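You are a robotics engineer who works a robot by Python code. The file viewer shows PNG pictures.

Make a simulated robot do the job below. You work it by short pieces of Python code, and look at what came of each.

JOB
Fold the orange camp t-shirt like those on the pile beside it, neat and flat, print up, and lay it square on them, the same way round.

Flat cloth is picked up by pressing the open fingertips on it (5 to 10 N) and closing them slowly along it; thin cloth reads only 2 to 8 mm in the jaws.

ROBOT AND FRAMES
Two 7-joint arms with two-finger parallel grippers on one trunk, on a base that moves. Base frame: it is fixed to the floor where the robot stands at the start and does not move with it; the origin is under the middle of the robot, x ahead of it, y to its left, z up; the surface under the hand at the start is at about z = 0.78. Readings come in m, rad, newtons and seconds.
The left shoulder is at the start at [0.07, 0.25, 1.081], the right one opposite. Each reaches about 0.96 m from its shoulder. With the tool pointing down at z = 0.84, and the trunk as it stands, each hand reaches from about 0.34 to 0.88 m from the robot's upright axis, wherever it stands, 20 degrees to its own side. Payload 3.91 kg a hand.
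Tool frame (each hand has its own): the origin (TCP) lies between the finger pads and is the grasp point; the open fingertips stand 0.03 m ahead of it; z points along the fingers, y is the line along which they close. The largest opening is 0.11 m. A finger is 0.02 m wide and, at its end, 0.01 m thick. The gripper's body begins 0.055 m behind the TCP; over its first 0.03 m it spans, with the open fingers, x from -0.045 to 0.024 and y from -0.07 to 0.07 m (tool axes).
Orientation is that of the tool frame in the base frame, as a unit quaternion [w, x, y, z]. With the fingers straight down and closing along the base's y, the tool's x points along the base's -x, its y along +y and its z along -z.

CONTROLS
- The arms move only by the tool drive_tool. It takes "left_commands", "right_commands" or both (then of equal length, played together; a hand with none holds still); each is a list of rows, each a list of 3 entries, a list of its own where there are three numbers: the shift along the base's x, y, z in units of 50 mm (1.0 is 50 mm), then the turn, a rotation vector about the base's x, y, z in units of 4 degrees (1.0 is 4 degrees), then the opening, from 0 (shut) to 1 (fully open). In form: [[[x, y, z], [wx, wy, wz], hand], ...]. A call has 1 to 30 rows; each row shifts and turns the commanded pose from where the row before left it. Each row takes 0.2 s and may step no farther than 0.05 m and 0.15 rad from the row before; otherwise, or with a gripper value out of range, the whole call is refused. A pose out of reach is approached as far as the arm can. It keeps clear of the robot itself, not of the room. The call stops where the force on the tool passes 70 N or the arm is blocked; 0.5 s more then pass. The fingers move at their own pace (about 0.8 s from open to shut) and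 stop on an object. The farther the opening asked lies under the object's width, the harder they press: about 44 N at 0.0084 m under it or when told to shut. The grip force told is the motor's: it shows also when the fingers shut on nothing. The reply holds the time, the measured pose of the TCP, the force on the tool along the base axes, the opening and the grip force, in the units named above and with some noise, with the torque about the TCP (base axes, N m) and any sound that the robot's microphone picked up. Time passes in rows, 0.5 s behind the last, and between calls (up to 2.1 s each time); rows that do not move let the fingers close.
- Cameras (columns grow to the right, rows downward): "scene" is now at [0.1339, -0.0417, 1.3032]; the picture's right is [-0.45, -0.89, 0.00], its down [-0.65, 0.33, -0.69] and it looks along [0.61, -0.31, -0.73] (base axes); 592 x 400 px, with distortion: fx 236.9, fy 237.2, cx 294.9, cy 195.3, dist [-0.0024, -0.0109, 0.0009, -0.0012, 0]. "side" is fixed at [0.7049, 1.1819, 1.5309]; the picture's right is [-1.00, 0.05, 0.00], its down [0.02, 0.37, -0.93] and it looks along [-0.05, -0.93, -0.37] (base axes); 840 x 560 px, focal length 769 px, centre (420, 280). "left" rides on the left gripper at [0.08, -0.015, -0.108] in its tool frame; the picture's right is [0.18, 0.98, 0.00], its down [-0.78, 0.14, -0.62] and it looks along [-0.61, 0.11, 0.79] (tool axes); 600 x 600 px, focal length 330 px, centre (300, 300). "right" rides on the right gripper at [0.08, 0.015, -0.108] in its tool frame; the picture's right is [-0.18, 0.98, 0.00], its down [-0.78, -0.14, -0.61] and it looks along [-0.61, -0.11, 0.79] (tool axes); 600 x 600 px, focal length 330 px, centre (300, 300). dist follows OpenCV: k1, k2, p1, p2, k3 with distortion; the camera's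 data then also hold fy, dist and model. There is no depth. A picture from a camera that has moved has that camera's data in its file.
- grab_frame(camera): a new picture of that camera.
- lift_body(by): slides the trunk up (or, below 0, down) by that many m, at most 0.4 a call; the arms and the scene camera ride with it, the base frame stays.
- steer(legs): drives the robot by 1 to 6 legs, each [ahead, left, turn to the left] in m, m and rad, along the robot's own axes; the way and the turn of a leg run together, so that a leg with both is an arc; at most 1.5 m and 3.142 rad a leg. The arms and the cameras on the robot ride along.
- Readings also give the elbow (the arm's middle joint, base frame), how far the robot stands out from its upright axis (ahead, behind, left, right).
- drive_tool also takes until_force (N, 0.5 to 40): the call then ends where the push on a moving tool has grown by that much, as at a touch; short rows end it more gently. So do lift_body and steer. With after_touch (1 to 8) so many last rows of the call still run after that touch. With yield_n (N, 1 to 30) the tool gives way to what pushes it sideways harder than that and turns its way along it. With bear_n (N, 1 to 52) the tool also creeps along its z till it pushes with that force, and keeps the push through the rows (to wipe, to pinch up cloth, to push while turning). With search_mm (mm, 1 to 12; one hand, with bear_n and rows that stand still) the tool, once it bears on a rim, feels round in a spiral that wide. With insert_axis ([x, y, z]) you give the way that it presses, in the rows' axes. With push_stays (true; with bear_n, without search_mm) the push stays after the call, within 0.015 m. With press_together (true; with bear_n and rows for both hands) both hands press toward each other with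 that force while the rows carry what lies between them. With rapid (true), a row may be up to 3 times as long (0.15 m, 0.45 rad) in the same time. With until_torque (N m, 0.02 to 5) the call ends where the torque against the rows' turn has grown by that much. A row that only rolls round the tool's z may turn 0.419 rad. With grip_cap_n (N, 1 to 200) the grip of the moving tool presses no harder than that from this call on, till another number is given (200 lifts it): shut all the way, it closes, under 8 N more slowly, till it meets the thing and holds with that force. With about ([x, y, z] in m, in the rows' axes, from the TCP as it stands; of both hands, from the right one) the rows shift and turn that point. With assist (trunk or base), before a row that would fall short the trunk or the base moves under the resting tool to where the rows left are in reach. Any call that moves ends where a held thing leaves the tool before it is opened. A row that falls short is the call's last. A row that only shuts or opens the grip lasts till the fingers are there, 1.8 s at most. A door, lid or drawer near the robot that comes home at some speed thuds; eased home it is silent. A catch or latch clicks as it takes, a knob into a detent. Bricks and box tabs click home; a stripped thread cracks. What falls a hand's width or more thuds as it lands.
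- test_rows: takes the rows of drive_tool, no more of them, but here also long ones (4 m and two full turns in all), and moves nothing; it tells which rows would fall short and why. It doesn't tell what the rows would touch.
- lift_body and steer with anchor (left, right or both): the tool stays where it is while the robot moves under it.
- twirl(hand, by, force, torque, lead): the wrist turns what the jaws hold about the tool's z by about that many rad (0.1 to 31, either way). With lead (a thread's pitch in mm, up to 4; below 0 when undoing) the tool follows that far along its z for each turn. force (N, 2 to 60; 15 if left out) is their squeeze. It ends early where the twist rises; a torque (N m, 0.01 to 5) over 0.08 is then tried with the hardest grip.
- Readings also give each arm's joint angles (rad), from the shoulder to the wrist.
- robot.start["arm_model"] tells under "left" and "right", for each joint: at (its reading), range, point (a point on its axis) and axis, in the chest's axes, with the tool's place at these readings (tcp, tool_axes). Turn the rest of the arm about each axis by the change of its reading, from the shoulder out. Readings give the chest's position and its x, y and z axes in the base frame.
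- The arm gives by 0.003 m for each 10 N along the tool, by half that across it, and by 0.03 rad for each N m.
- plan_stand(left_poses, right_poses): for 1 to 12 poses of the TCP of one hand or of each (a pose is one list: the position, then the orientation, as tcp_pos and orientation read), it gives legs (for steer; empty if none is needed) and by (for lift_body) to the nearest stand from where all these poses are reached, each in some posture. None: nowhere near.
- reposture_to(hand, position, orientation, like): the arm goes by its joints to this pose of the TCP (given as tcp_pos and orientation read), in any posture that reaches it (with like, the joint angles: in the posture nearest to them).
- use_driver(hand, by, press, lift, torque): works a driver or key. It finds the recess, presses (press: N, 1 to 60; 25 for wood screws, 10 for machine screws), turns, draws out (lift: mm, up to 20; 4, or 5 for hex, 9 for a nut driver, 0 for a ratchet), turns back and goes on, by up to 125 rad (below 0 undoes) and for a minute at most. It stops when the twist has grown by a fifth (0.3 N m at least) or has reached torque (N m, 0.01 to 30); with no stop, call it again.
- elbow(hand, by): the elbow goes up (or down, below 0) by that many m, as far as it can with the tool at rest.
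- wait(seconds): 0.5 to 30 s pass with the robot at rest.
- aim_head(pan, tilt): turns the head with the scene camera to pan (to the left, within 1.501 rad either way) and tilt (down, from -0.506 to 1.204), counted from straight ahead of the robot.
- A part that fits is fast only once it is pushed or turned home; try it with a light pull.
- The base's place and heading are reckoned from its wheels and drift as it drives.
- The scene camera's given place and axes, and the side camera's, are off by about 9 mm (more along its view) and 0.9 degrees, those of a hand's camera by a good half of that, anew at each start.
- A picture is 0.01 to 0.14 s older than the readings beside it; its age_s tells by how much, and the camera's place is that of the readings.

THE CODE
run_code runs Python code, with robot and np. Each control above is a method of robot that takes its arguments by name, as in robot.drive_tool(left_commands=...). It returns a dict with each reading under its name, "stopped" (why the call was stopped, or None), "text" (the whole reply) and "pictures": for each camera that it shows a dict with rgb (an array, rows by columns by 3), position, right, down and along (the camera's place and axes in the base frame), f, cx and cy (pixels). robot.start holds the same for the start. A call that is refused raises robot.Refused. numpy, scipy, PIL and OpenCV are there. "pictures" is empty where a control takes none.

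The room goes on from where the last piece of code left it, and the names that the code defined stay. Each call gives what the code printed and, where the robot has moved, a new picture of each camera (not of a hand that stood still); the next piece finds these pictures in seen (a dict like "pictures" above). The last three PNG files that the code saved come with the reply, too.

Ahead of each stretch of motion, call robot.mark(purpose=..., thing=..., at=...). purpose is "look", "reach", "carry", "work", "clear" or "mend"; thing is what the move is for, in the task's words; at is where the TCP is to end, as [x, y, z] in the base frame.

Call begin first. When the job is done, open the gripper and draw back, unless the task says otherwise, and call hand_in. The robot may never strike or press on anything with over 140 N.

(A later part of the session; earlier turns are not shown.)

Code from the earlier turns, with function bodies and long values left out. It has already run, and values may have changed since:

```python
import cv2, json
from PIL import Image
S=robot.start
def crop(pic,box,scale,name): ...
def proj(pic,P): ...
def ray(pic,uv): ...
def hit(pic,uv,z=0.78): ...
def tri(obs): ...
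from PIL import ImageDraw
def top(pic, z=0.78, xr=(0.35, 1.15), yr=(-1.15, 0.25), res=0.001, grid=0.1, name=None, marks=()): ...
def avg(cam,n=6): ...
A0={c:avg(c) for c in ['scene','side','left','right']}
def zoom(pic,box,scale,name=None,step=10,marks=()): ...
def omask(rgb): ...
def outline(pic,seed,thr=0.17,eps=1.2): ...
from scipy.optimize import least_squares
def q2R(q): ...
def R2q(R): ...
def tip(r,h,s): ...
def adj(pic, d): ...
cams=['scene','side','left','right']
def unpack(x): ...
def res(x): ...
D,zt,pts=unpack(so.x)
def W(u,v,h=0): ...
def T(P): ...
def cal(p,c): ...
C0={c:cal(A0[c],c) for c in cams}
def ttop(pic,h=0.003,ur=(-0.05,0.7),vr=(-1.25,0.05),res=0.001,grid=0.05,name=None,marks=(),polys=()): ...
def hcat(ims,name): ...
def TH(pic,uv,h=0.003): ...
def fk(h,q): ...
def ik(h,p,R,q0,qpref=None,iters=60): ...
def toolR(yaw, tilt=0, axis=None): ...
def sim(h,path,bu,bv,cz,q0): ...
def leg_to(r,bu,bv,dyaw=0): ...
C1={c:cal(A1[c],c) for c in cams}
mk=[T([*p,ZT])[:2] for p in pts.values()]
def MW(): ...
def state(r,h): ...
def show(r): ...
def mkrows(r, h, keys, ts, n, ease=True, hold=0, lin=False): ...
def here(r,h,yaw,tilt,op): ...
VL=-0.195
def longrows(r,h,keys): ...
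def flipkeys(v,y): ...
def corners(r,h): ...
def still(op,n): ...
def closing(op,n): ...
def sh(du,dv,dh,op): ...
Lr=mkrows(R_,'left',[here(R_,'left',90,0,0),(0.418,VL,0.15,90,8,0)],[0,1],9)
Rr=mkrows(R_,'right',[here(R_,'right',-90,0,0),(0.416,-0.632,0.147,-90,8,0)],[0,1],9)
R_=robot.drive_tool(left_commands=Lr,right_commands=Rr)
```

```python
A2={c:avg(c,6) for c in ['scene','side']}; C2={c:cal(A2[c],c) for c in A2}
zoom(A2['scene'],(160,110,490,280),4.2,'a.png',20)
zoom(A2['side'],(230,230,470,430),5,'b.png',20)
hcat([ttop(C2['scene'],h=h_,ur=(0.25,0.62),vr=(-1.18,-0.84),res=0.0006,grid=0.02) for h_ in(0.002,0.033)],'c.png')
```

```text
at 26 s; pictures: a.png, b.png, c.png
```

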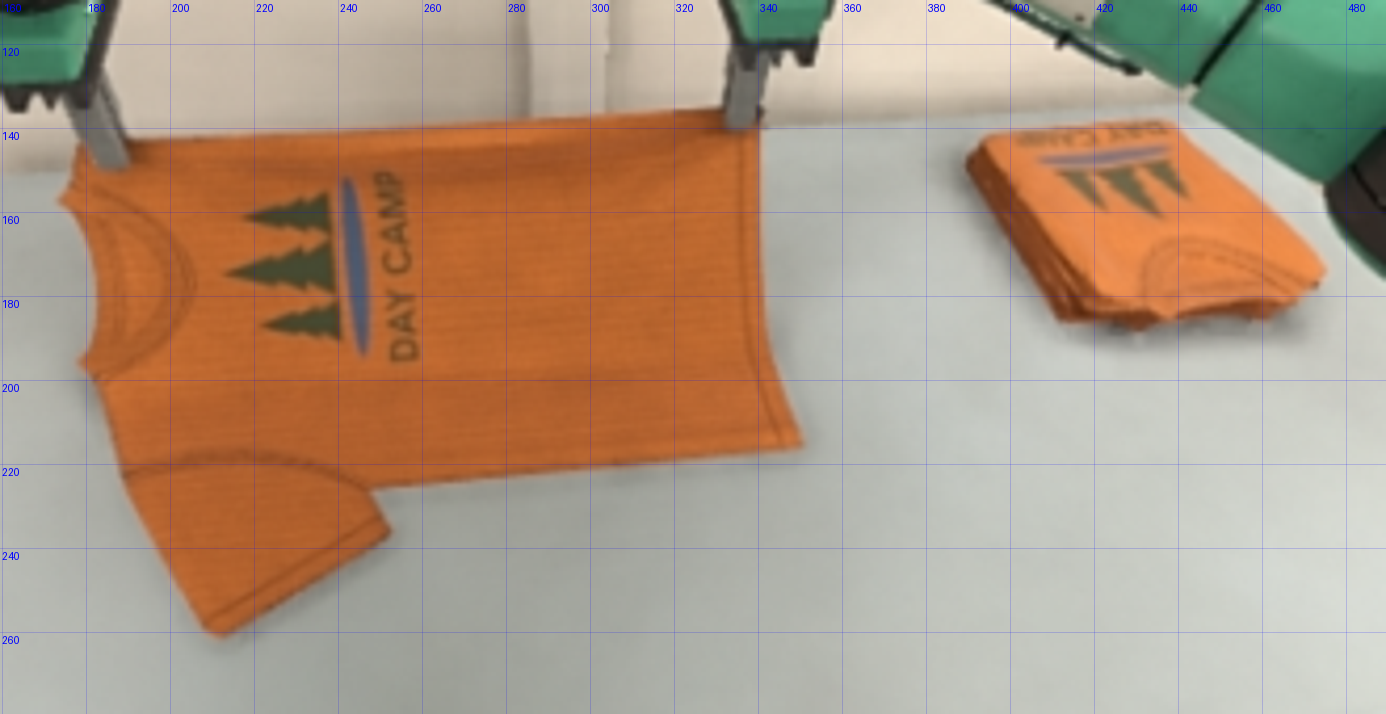

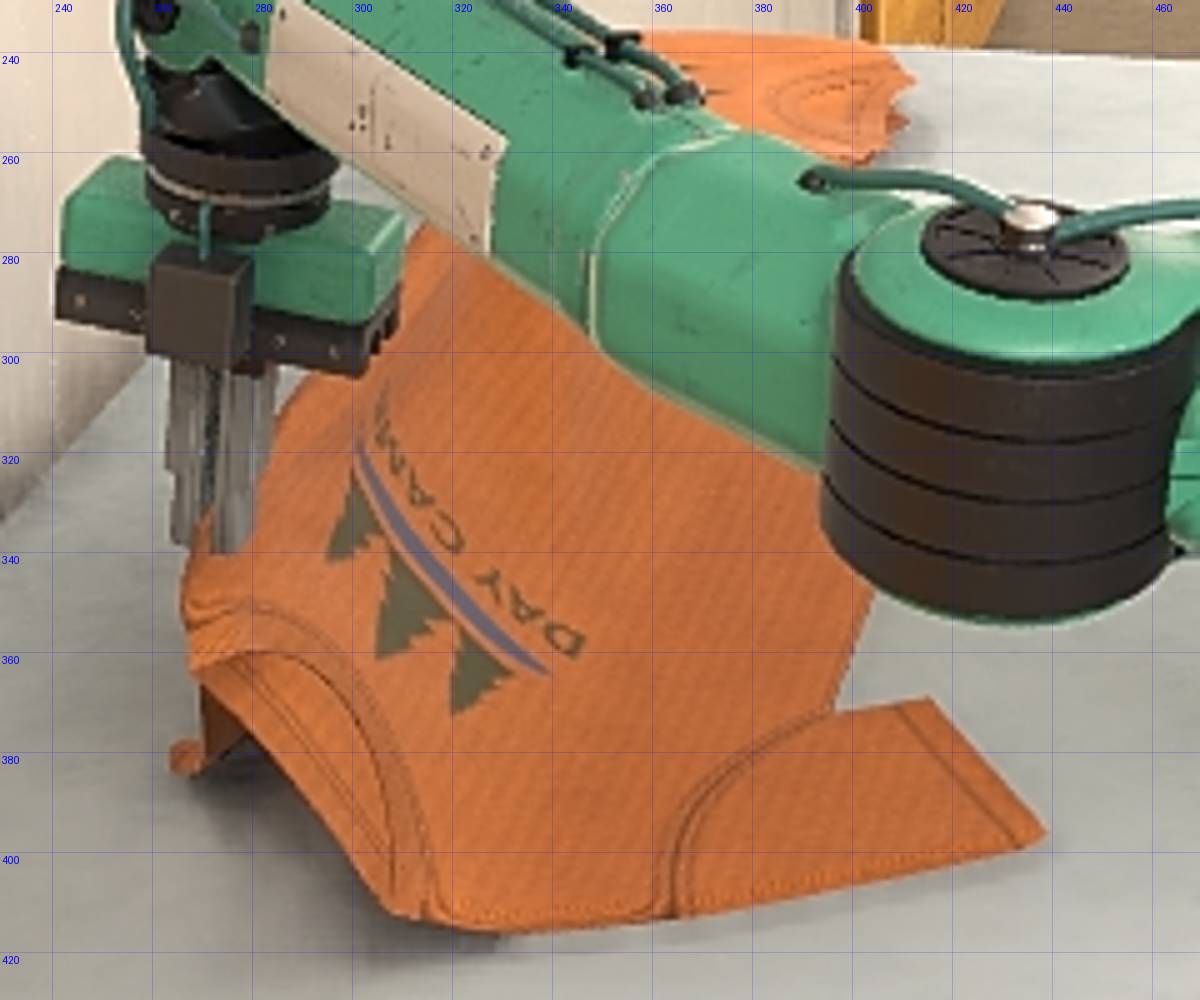

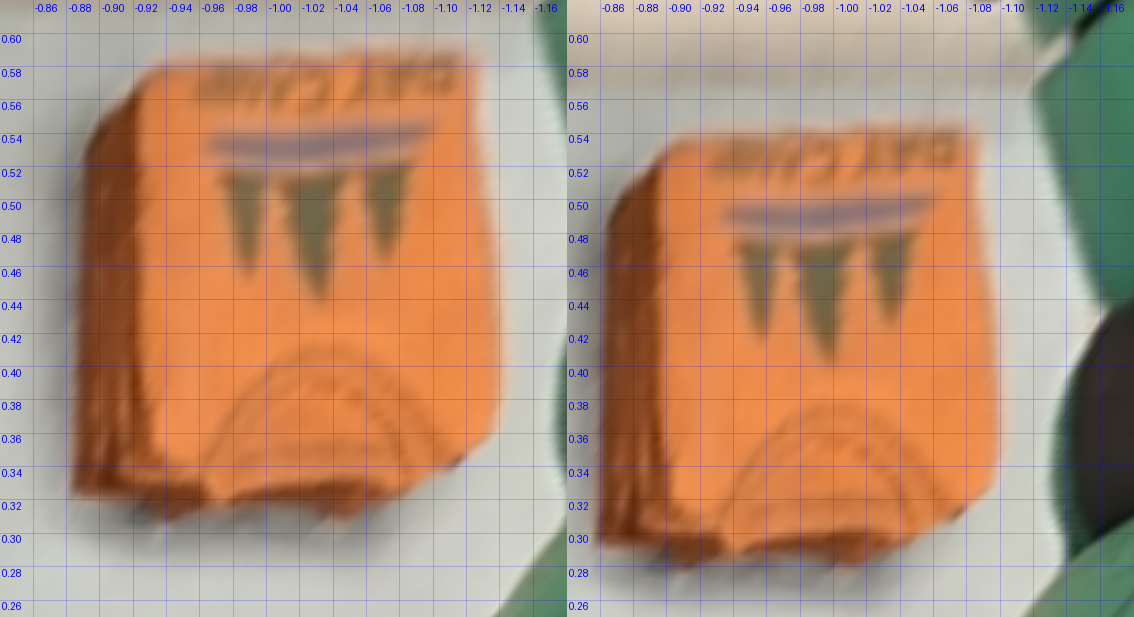

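```python
for nm,uv in [('hemN',(351,215.8)),('pitN',(247.5,226)),('slvN',(211,261.5)),('slvN2',(252.8,236.3))]: print(nm,np.round(TH(C2['scene'],uv,0.005),3))
for nm,uv in [('pitN',(396,372)),('slvN',(438.8,396))]: print('side',nm,np.round(TH(C2['side'],uv,0.005),3))
kl=[(0.29,VL,0.192,90,0,0),(0.39,VL,0.095,90,-8,0),(0.47,VL,0.016,90,-10,0),(0.485,VL,0.02,90,-10,0.03),(0.47,VL,0.08,90,-5,0.03)]
kr=[(k[0],-0.632,k[2]-0.003,-90,k[4],k[5]) for k in kl]
print(robot.test_rows(left_commands=longrows(R_,'left',kl),right_commands=longrows(R_,'right',kr))['text'])
```

```text
hemN [ 0.222 -0.649  0.005]
pitN [ 0.219 -0.355  0.005]
slvN [ 0.12  -0.269  0.005]
slvN2 [ 0.183 -0.37   0.005]
side pitN [ 0.221 -0.351  0.005]
side slvN [ 0.124 -0.271  0.005]
left hand would fall short: row 4 (row 4: the arm is stretched; short by 0.008 m and 0.0 rad; another posture of the arm reaches the last pose; with assist the robot looks for a place from which the rows are in reach)
right hand would fall short: row 4 (row 4: the arm is stretched; short by 0.006 m and 0.0 rad; another posture of the arm reaches the last pose; with assist the robot looks for a place from which the rows are in reach)
at 26 s; pictures: scene, side
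```

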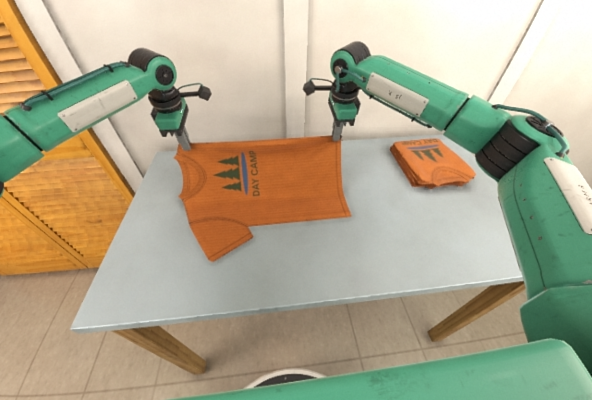

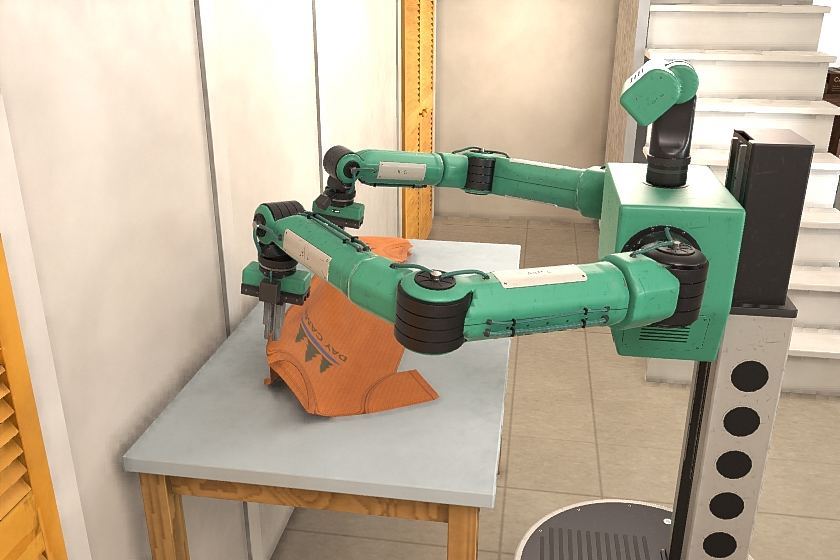

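```python
robot.mark(purpose='work',thing='orange camp t-shirt',at=W(0.31,VL,0.22).tolist())
R_=robot.steer(legs=[[0.07,0,0]],anchor='both'); show(R_)
Lr=mkrows(R_,'left',[here(R_,'left',90,8,0),(0.37,VL,0.18,90,4,0),(0.315,VL,0.193,90,0,0)],[0,0.5,1],9)
Rr=mkrows(R_,'right',[here(R_,'right',-90,8,0),(0.368,-0.632,0.177,-90,4,0),(0.313,-0.632,0.19,-90,0,0)],[0,0.5,1],9)
R_=robot.drive_tool(left_commands=Lr,right_commands=Rr); show(R_)
```

```text
t 28.1 stopped None
left tip [ 0.4168 -0.1967  0.1454] x [ 0. -1. -0.] z [ 0.14  0.   -0.99] w 0.0037 g 44.1 F [-0.3 -0.9 -0.6] M [ 0.07 -0.01  0.05] q [ 1.63  0.7  -1.48  1.58  1.5  -1.61  2.44] elb [0.13 0.07 0.32]
right tip [ 0.4141 -0.633   0.1427] x [ 0.  1. -0.] z [ 0.14 -0.   -0.99] w 0.0041 g 6.7 F [-0.2  0.2 -0.6] M [ 0.05 -0.02  0.  ] q [ 1.55  0.68 -1.36  1.59 -1.7   1.68 -0.68] elb [ 0.14 -0.91  0.29]
chest [-0.249 -0.42   0.298]
t 30.5 stopped None
left tip [ 0.3154 -0.1948  0.1928] x [-0. -1. -0.] z [-0.  0. -1.] w 0.0037 g 44.0 F [-0.1 -0.7 -0.8] M [ 0.04 -0.03  0.03] q [ 1.68  0.8  -1.41  1.8   1.7  -1.78  2.59] elb [0.11 0.1  0.33]
right tip [ 0.3136 -0.6317  0.1898] x [0. 1. 0.] z [-0.  0. -1.] w 0.0041 g 6.7 F [ 0.   0.8 -0.9] M [-0.03 -0.01  0.  ] q [ 1.65  0.78 -1.37  1.82 -1.46  1.8  -0.51] elb [ 0.11 -0.94  0.33]
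chest [-0.249 -0.42   0.298]
["left joints allow a turn about the tool's z of: [5.585, -0.349]", "right joints allow a turn about the tool's z of: [3.491, -2.443]"]
at 31 s; pictures: scene, right, left, side
```

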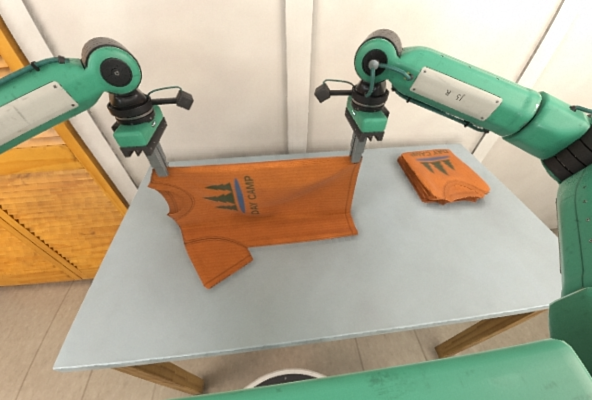

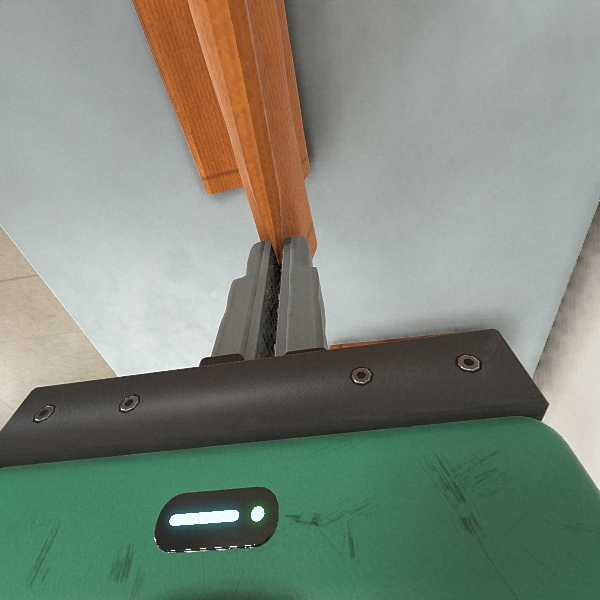

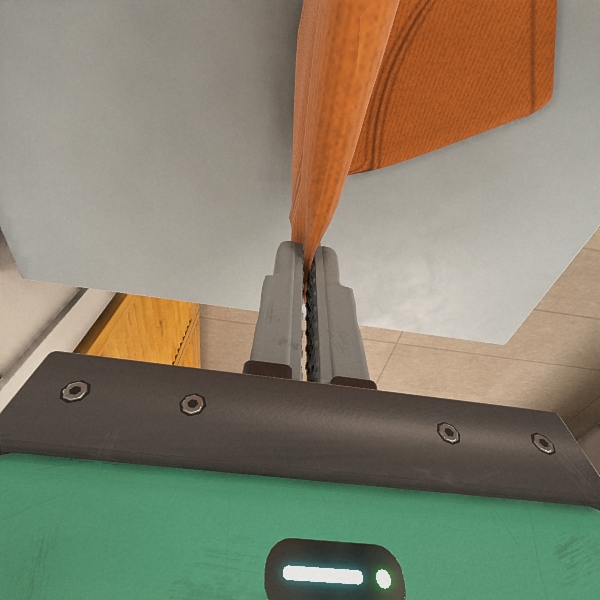

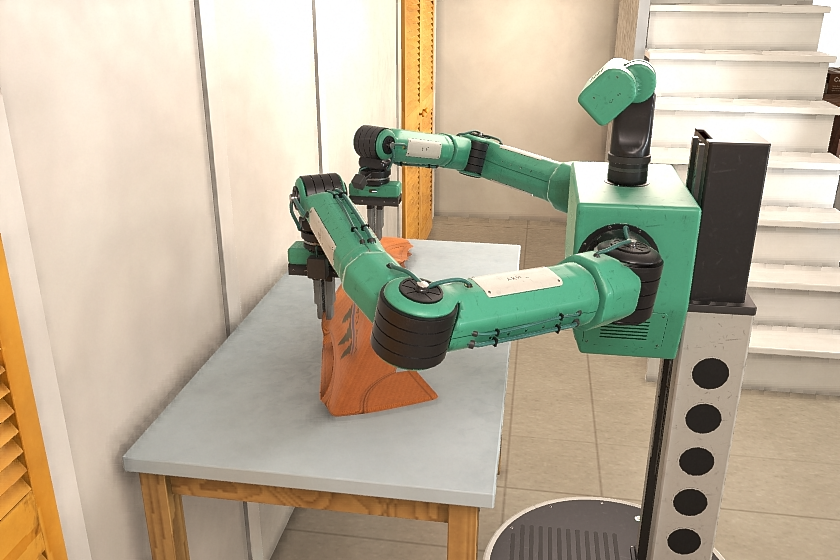

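```python
A3={c:avg(c,4) for c in ['scene','side','left']}; C3={c:cal(A3[c],c) for c in A3}
mk3=[proj(C3['side'],W(u,-0.27,h))[0]-0.5 for u in(0.3,0.32,0.34) for h in (0,0.02,0.04)]
zoom(A3['side'],(290,280,450,430),6,'a.png',20,marks=mk3)
ttop(C3['scene'],name='b.png',marks=mk)
```

```text
at 31 s; pictures: a.png, b.png
```

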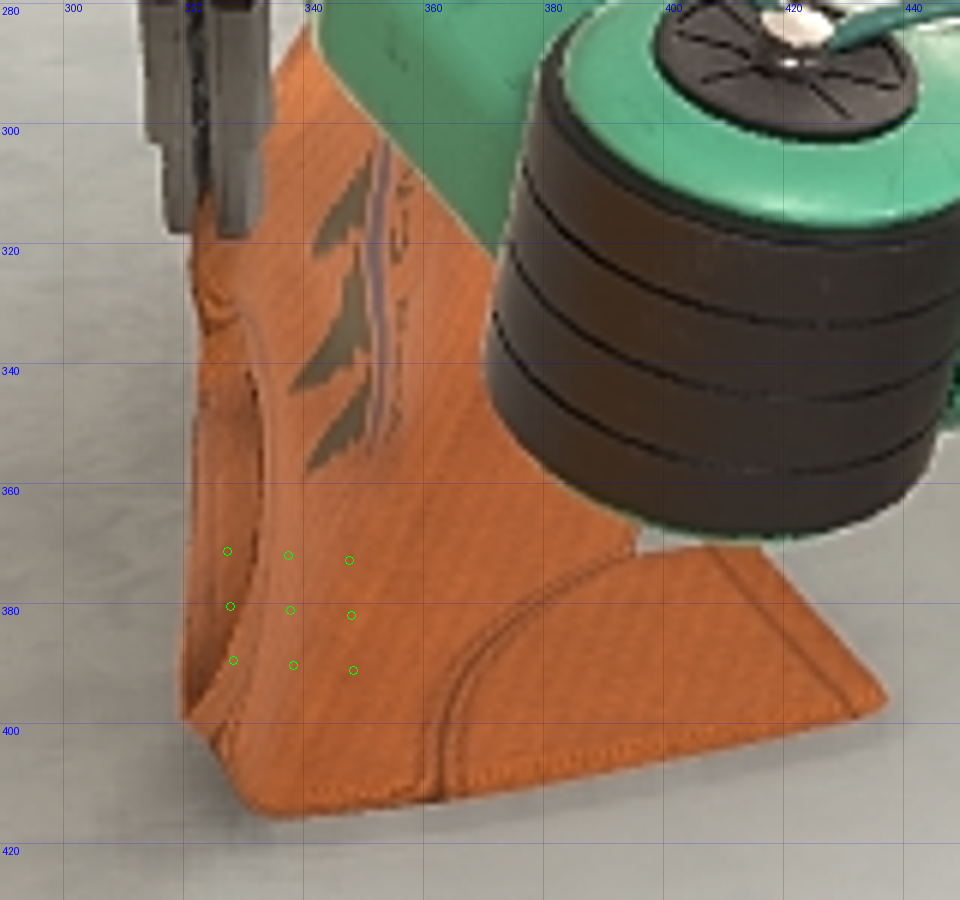

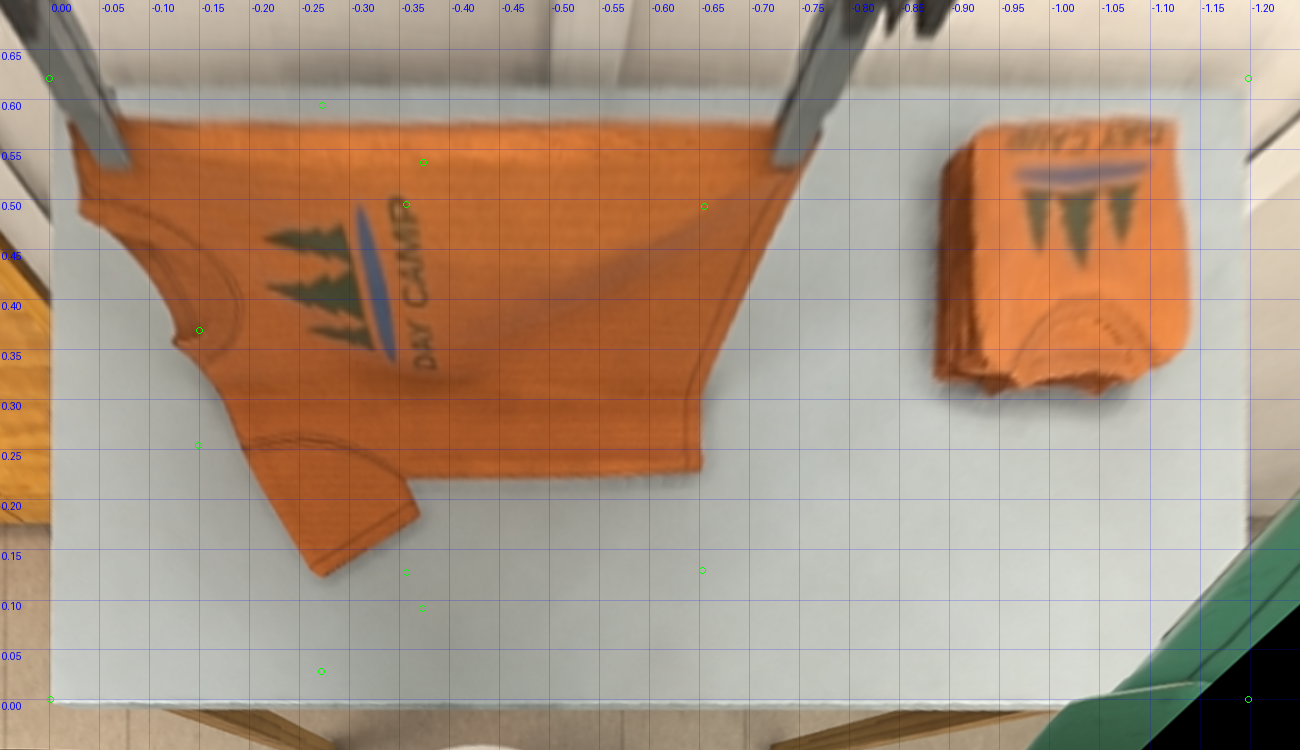

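```python
def wallview(pic,u,vr=(-1.3,0.0),hr=(-0.02,0.45),res=0.001):
    hs=np.arange(hr[1],hr[0],-res);vs=np.arange(vr[1],vr[0],-res)
    H,V=np.meshgrid(hs,vs,indexing='ij')
    uv,dz=proj(pic,W(u,V,H)); uv=uv-0.5; uv[dz<0.02]=-10
    out=cv2.remap(pic['rgb'],uv[...,0].astype(np.float32),uv[...,1].astype(np.float32),cv2.INTER_CUBIC)
    im=Image.fromarray(out);dr=ImageDraw.Draw(im,'RGBA')
    for y in np.arange(-1.3,0,0.05):
        c=(vr[1]-y)/res; dr.line([(c,0),(c,12)],fill=(0,0,255,255)); dr.text((c+2,2),'%.2f'%y,fill=(0,0,255,255))
    return im
def vcat(ims,name):
    w=max(i.width for i in ims);h=sum(i.height for i in ims);o=Image.new('RGB',(w,h));y=0
    for i in ims:o.paste(i,(0,y));y+=i.height
    o.save(name)
vcat([wallview(p,0.63,hr=(-0.02,0.3)) for p in (C0['side'],C0['scene'],C1['scene'])],'a.png')
zoom(A3['scene'],(90,40,420,180),4,'b.png',20,marks=[proj(C3['scene'],np.array(R_[h+'_tcp_pos'])+q2R(R_[h+'_orientation']).apply([x,0,z]))[0]-0.5 for h in('left','right') for x,z in[(0.08,-0.108),(0.11,-0.12),(0.11,-0.15),(-0.045,-0.07),(-0.05,-0.19)]])
```

```text
at 31 s; pictures: a.png, b.png
```

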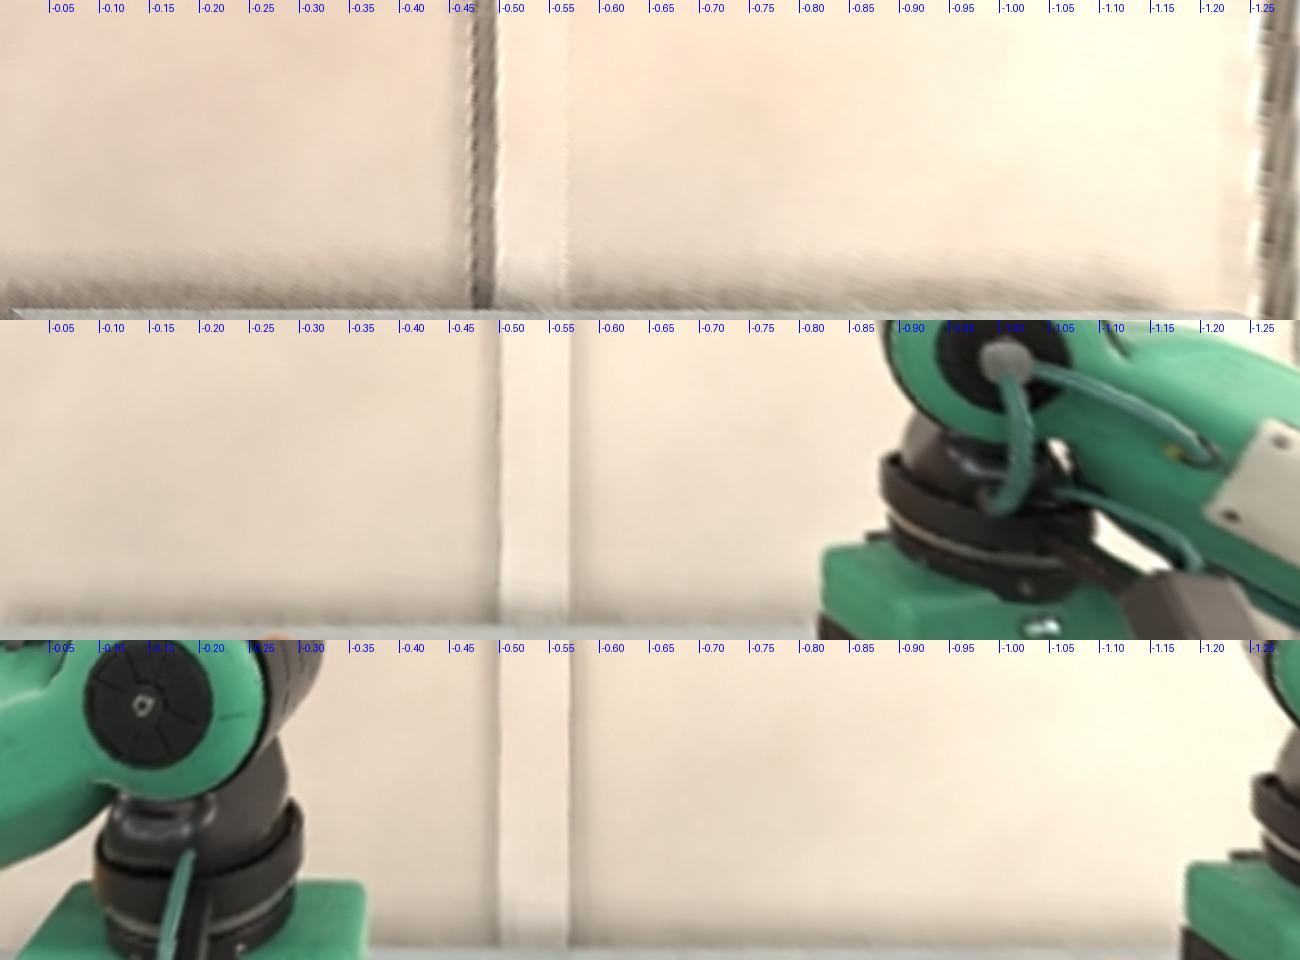

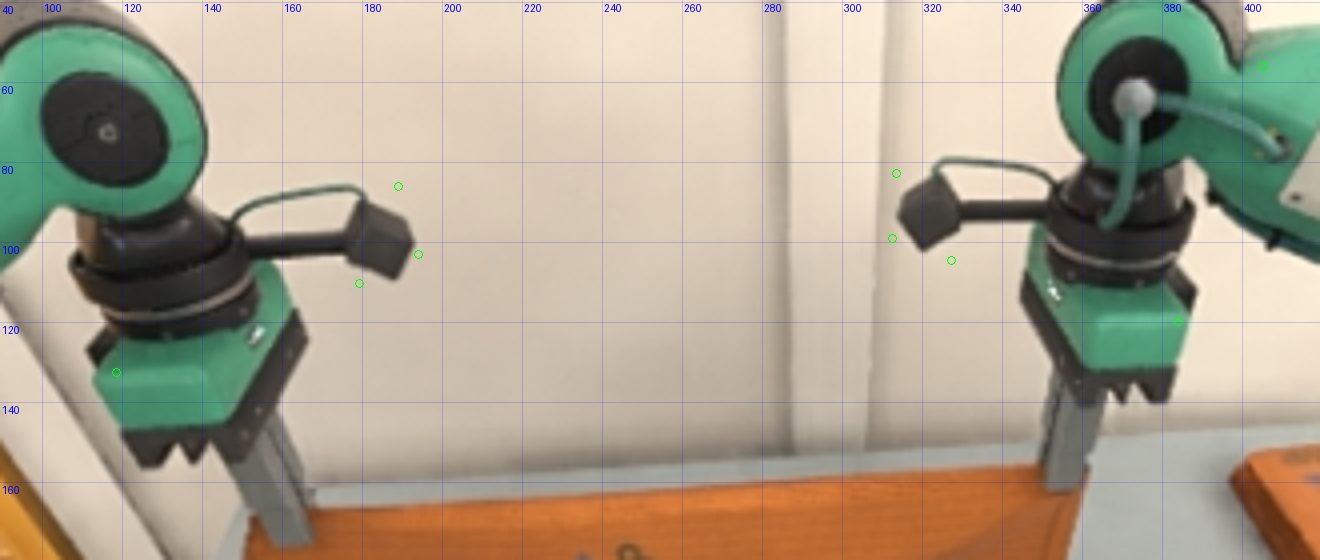

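```python
def both(r,keys,ts,n,vl,vr,tilt0,op0,dh=-0.003,du=-0.002,**kw):
    L=mkrows(r,'left',[here(r,'left',90,tilt0,op0)]+[(k[0],vl,k[1],90,k[2],k[3]) for k in keys],ts,n,**kw)
    Rr=mkrows(r,'right',[here(r,'right',-90,tilt0,op0)]+[(k[0]+du,vr,k[1]+dh,-90,k[2],k[3]) for k in keys],ts,n,**kw)
    return dict(left_commands=L,right_commands=Rr)
robot.mark(purpose='work',thing='orange camp t-shirt',at=W(0.505,VL,0.046).tolist())
R_=robot.drive_tool(**both(R_,[(0.342,0.172,0,0),(0.46,0.068,-8,0)],[0,0.2,1],13,VL,-0.632,0,0)); show(R_)
```

```text
t 34.0 stopped None
left tip [ 0.4607 -0.195   0.0681] x [ 0. -1. -0.] z [-0.13  0.   -0.99] w 0.0036 g 43.9 F [-0.1 -0.4 -0.4] M [ 0.03 -0.1   0.03] q [ 1.53  0.51 -1.51  1.14  1.6  -1.7   2.21] elb [0.17 0.01 0.28]
right tip [ 0.4578 -0.632   0.0649] x [-0.  1. -0.] z [-0.14 -0.   -0.99] w 0.0041 g 6.6 F [-0.2  0.4 -0.8] M [ 0.01 -0.03  0.  ] q [ 1.51  0.5  -1.47  1.15 -1.57  1.72 -0.91] elb [ 0.18 -0.84  0.27]
chest [-0.248 -0.42   0.295]
["left joints allow a turn about the tool's z of: [5.061, -0.698]", "right joints allow a turn about the tool's z of: [3.84, -2.094]"]
at 34 s; pictures: scene, right, left, side
```

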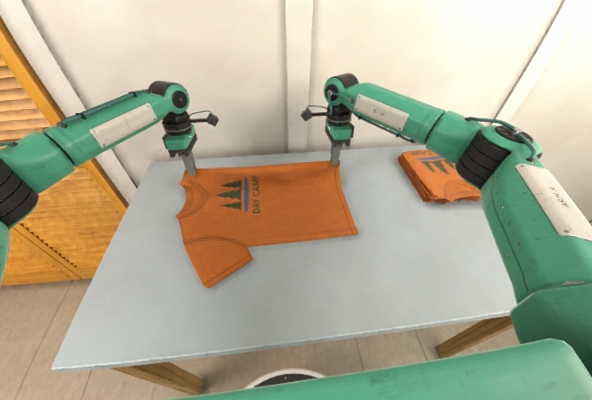

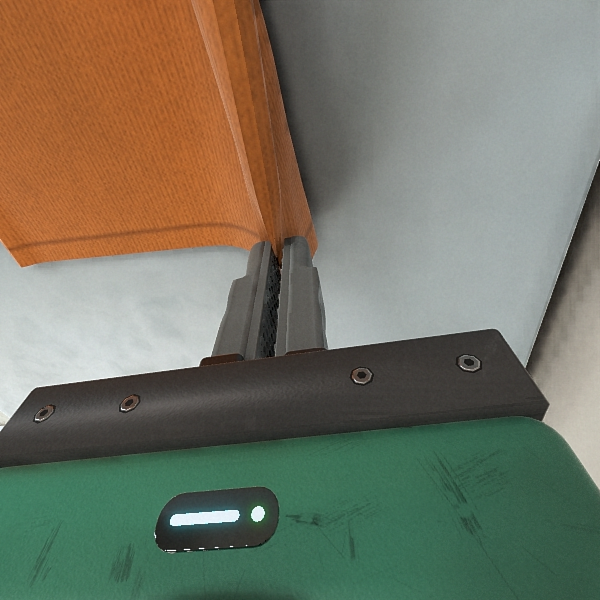

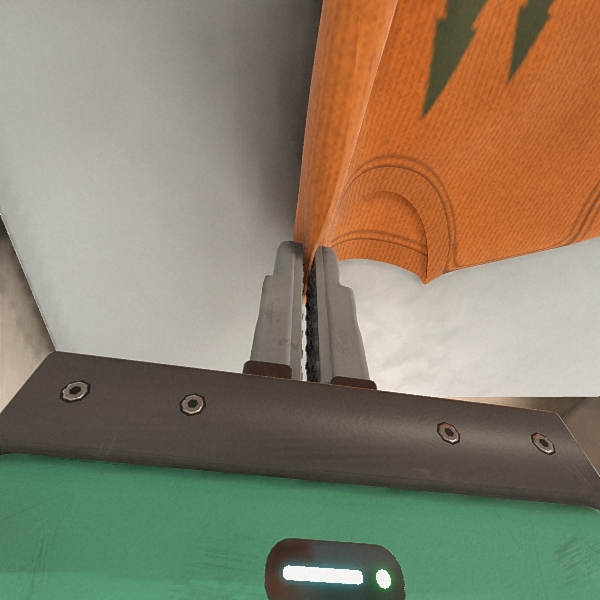

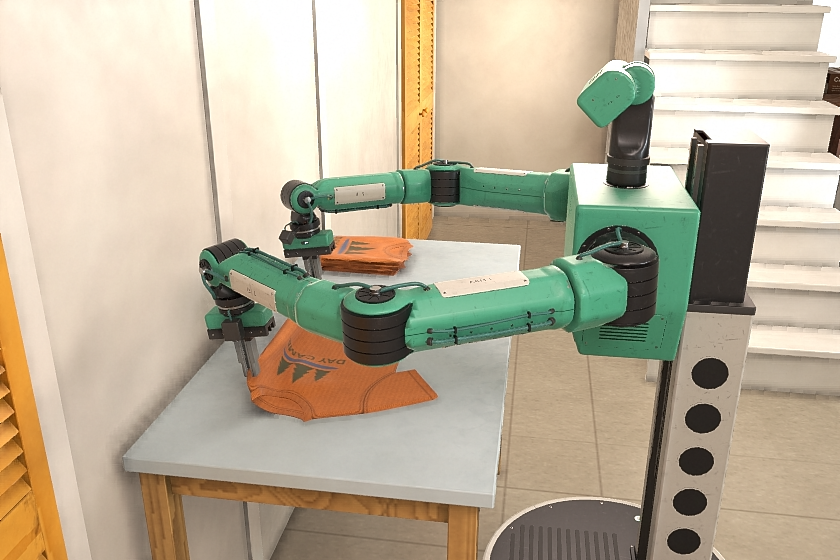

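```python
print([np.round(TH(cal(seen['right'],'right'),(317,247),h_),3) for h_ in(0.003,0.012)])
R_=robot.drive_tool(**both(R_,[(0.488,0.048,-11,0),(0.508,0.017,-14,0)],[0,0.5,1],8,VL,-0.632,-8,0)); show(R_)
```

```text
[array([ 0.464, -0.665,  0.003]), array([ 0.465, -0.66 ,  0.012])]
t 36.3 stopped None
left tip [ 0.5073 -0.1953  0.0167] x [-0.01 -1.    0.  ] z [-0.24 -0.   -0.97] w 0.0036 g 44.1 F [-0.3 -0.3  0.5] M [ 0.01 -0.08  0.03] q [ 1.48  0.27 -1.54  0.65  1.6  -1.72  1.94] elb [ 0.2  -0.08  0.26]
right tip [ 0.5062 -0.6326  0.0142] x [0. 1. 0.] z [-0.24  0.   -0.97] w 0.0041 g 6.9 F [-0.3  0.3 -0.3] M [ 0.   -0.01 -0.01] q [ 1.46  0.28 -1.5   0.68 -1.57  1.72 -1.16] elb [ 0.21 -0.76  0.26]
chest [-0.248 -0.42   0.298]
["left joints allow a turn about the tool's z of: [4.887, -1.047]", "right joints allow a turn about the tool's z of: [4.189, -1.745]"]
at 36 s; pictures: scene, right, left, side
```

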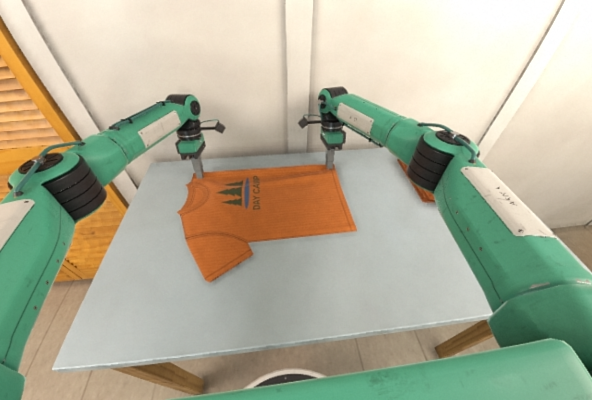

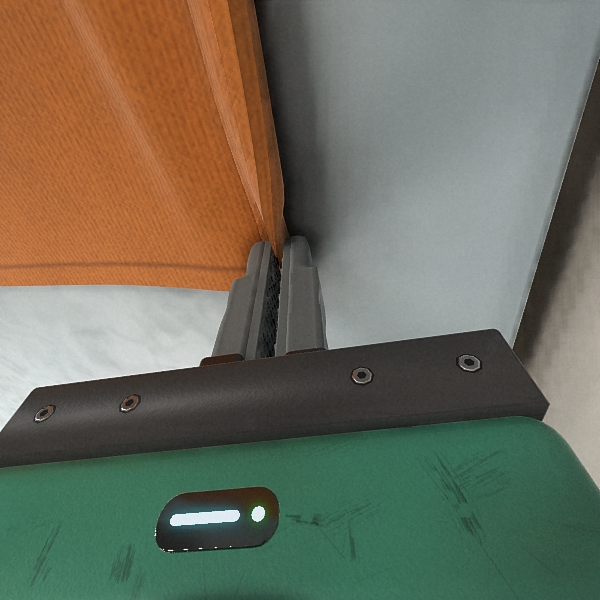

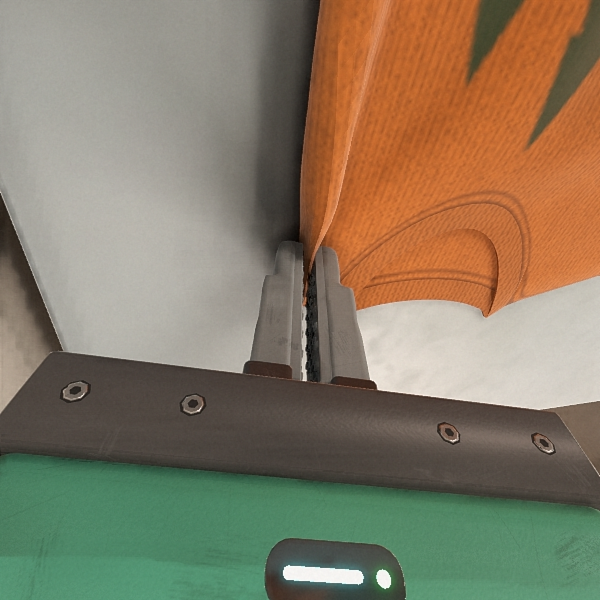

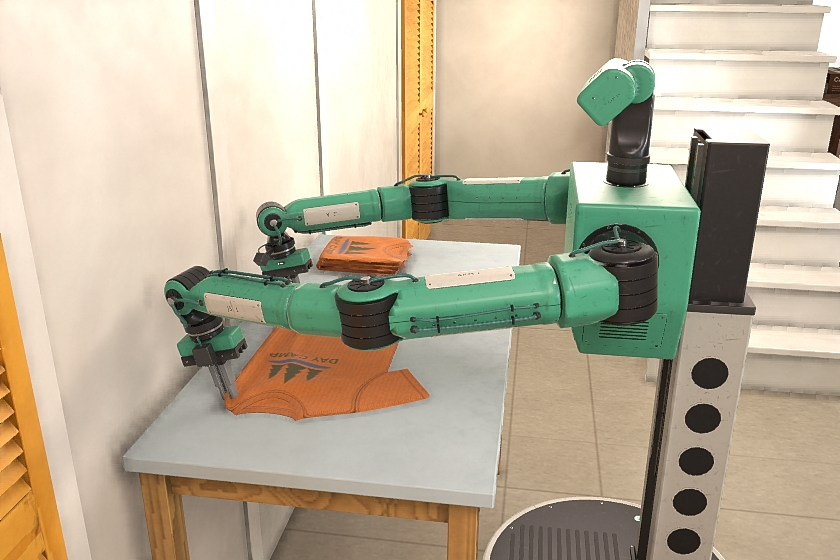

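```python
robot.mark(purpose='clear',thing='orange camp t-shirt',at=W(0.52,VL,0.08).tolist())
R_=robot.drive_tool(**both(R_,[(0.517,0.019,-12,0.028)],[0,1],3,VL,-0.632,-14,0,hold=1,ease=False)); show(R_)
robot.mark(purpose='reach',thing='orange camp t-shirt',at=W(0.32,VL,0.07).tolist())
R_=robot.drive_tool(**both(R_,[(0.52,0.052,-8,0.036),(0.44,0.075,-2,0.046),(0.325,0.045,0,0.046)],[0,0.28,0.6,1],15,VL,-0.632,-12,0.028)); show(R_)
```

```text
t 37.6 stopped None
left tip [ 0.5177 -0.195   0.0191] x [ 0. -1. -0.] z [-0.21  0.   -0.98] w 0.0276 g 0.1 F [-0.2 -0.1 -0.2] M [ 0.03 -0.03  0.02] q [ 1.48  0.26 -1.54  0.62  1.59 -1.7   1.93] elb [ 0.21 -0.09  0.26]
right tip [ 0.5155 -0.6315  0.0156] x [-0.  1.  0.] z [-0.21 -0.   -0.98] w 0.0281 g 0.1 F [ 0.3  0.2 -0.7] M [-0.03  0.05  0.  ] q [ 1.47  0.26 -1.51  0.64 -1.58  1.71 -1.19] elb [ 0.21 -0.75  0.26]
chest [-0.248 -0.42   0.298]
["left joints allow a turn about the tool's z of: [4.887, -1.047]", "right joints allow a turn about the tool's z of: [4.189, -1.745]"]
t 41.9 stopped None
left tip [ 0.3244 -0.1941  0.0447] x [-0. -1. -0.] z [ 0.  0. -1.] w 0.0456 g 0.1 F [ 0.1 -0.4 -0.2] M [ 0.06 -0.02  0.02] q [ 1.49  0.81 -1.54  1.82  1.51 -1.55  2.57] elb [0.1  0.11 0.27]
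right tip [ 0.322  -0.6319  0.0425] x [-0.  1.  0.] z [-0.  0. -1.] w 0.0461 g 0.0 F [ 0.1  0.3 -0.5] M [-0.03  0.01  0.  ] q [ 1.45  0.79 -1.5   1.83 -1.66  1.57 -0.54] elb [ 0.11 -0.94  0.26]
chest [-0.249 -0.42   0.297]
["left joints allow a turn about the tool's z of: [5.411, -0.349]", "right joints allow a turn about the tool's z of: [3.491, -2.443]"]
at 42 s; pictures: scene, right, left, side
```

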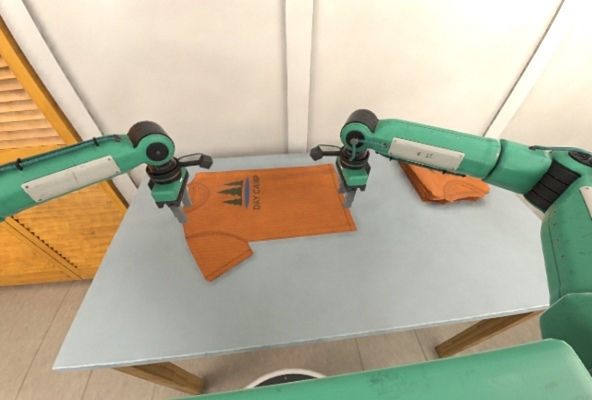

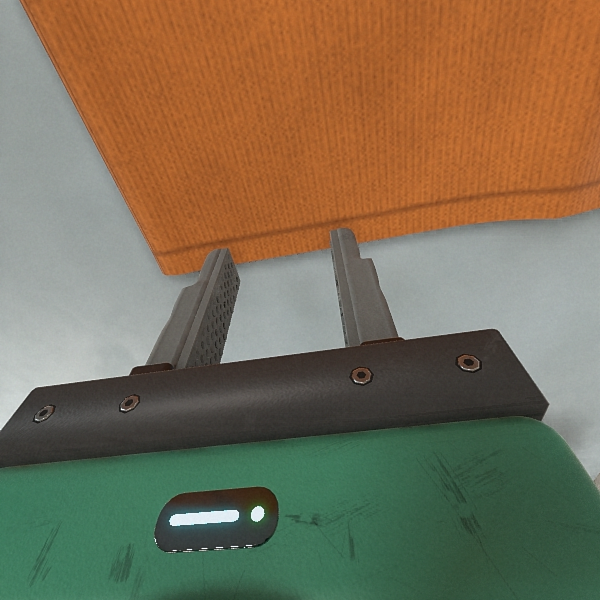

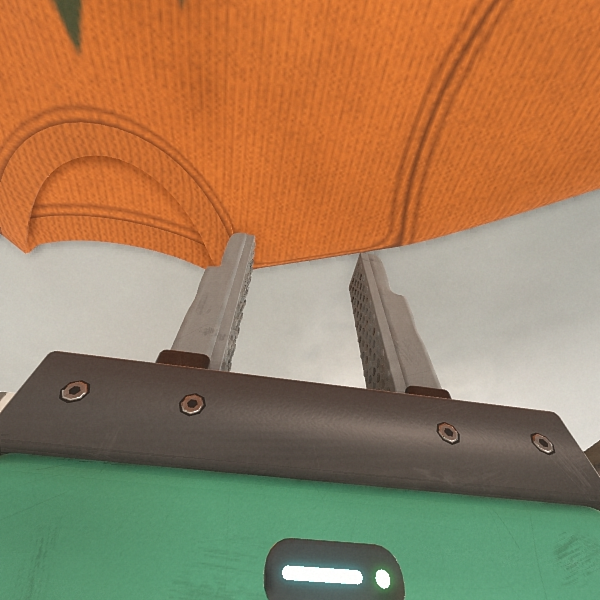

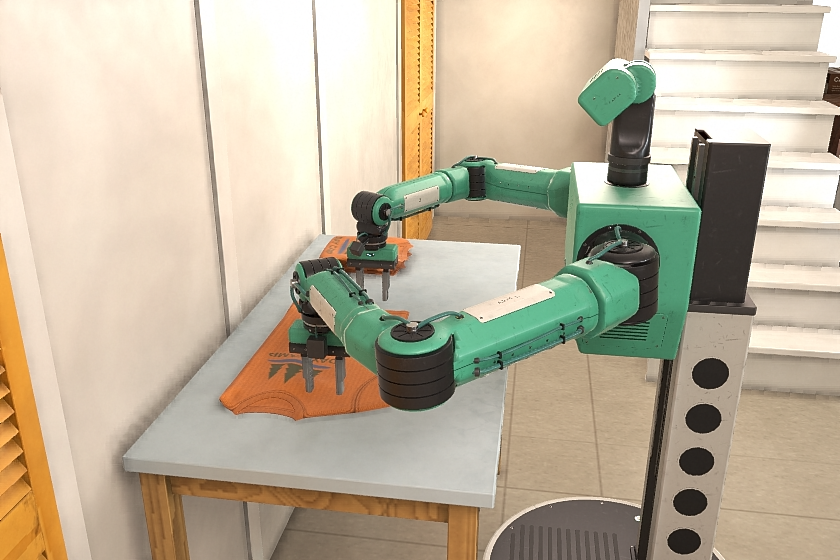

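```python
A4={c:avg(c,4) for c in cams}; C4={c:cal(A4[c],c) for c in cams}
# hand cameras fitted to their own fingertips
fo={'left':[(S,A0['left'],0,(430,265)),(S,A0['left'],2,(180,223)),(S,A0['left'],3,(181,262)),(R_,A4['left'],0,(360.5,253)),(R_,A4['left'],1,(349,287)),(R_,A4['left'],2,(254.5,235.3))],
    'right':[(S,A0['right'],0,(402,219)),(S,A0['right'],2,(164,259)),(S,A0['right'],3,(179,290)),(R_,A4['right'],0,(330,229.5)),(R_,A4['right'],2,(228,247.5)),(R_,A4['right'],3,(239.5,280))]}
def corn(r,h,g,dz,wx):
    R=q2R(r[h+'_orientation']);p=np.array(r[h+'_tcp_pos']);w=r[h+'_gripper_width']/2+g
    return [p+R.apply([x,s*w,0.03+dz]) for s in(1,-1) for x in(wx,-wx)]
def res2(x):
    r=[x[12]/0.001,x[13]/0.001,(x[14]-0.01)/0.001]
    for i,h in enumerate(fo):
        d=x[6*i:6*i+6]; r+=list((d[:3]-D[h][:3]*0.5)/0.006)+list(d[3:]/0.005)
        for rr,pic,k,uv in fo[h]: r+=list((proj(adj(pic,d),corn(rr,h,*x[12:])[k])[0]-0.5-uv)/1.0)
    return np.array(r)
s2=least_squares(res2,np.r_[np.zeros(14),0.01]); print(s2.cost,np.round(s2.x,4))
DH={'left':s2.x[:6],'right':s2.x[6:12]}
def hc(p,h): return adj(p,DH[h])
ttop(C4['scene'],h=0.005,ur=(0.1,0.65),vr=(-0.75,-0.08),res=0.0006,grid=0.02,name='a.png',marks=[T(c) for h in('left','right') for c in corners(R_,h)])
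hcat([ttop(hc(A4['left'],'left'),h=0.009,ur=(0.2,0.54),vr=(-0.35,-0.11),res=0.0004,grid=0.02,marks=[T(c) for c in corners(R_,'left')]),ttop(hc(A4['right'],'right'),h=0.0055,ur=(0.2,0.54),vr=(-0.72,-0.48),res=0.0004,grid=0.02,marks=[T(c) for c in corners(R_,'right')])],'b.png')
```

```text
12.42662757291208 [ 0.0036 -0.0057 -0.003  -0.0021 -0.0033  0.0072  0.0003  0.0032  0.0041
  0.0071 -0.0003  0.001   0.001  -0.0003  0.0095]
at 42 s; pictures: a.png, b.png
```

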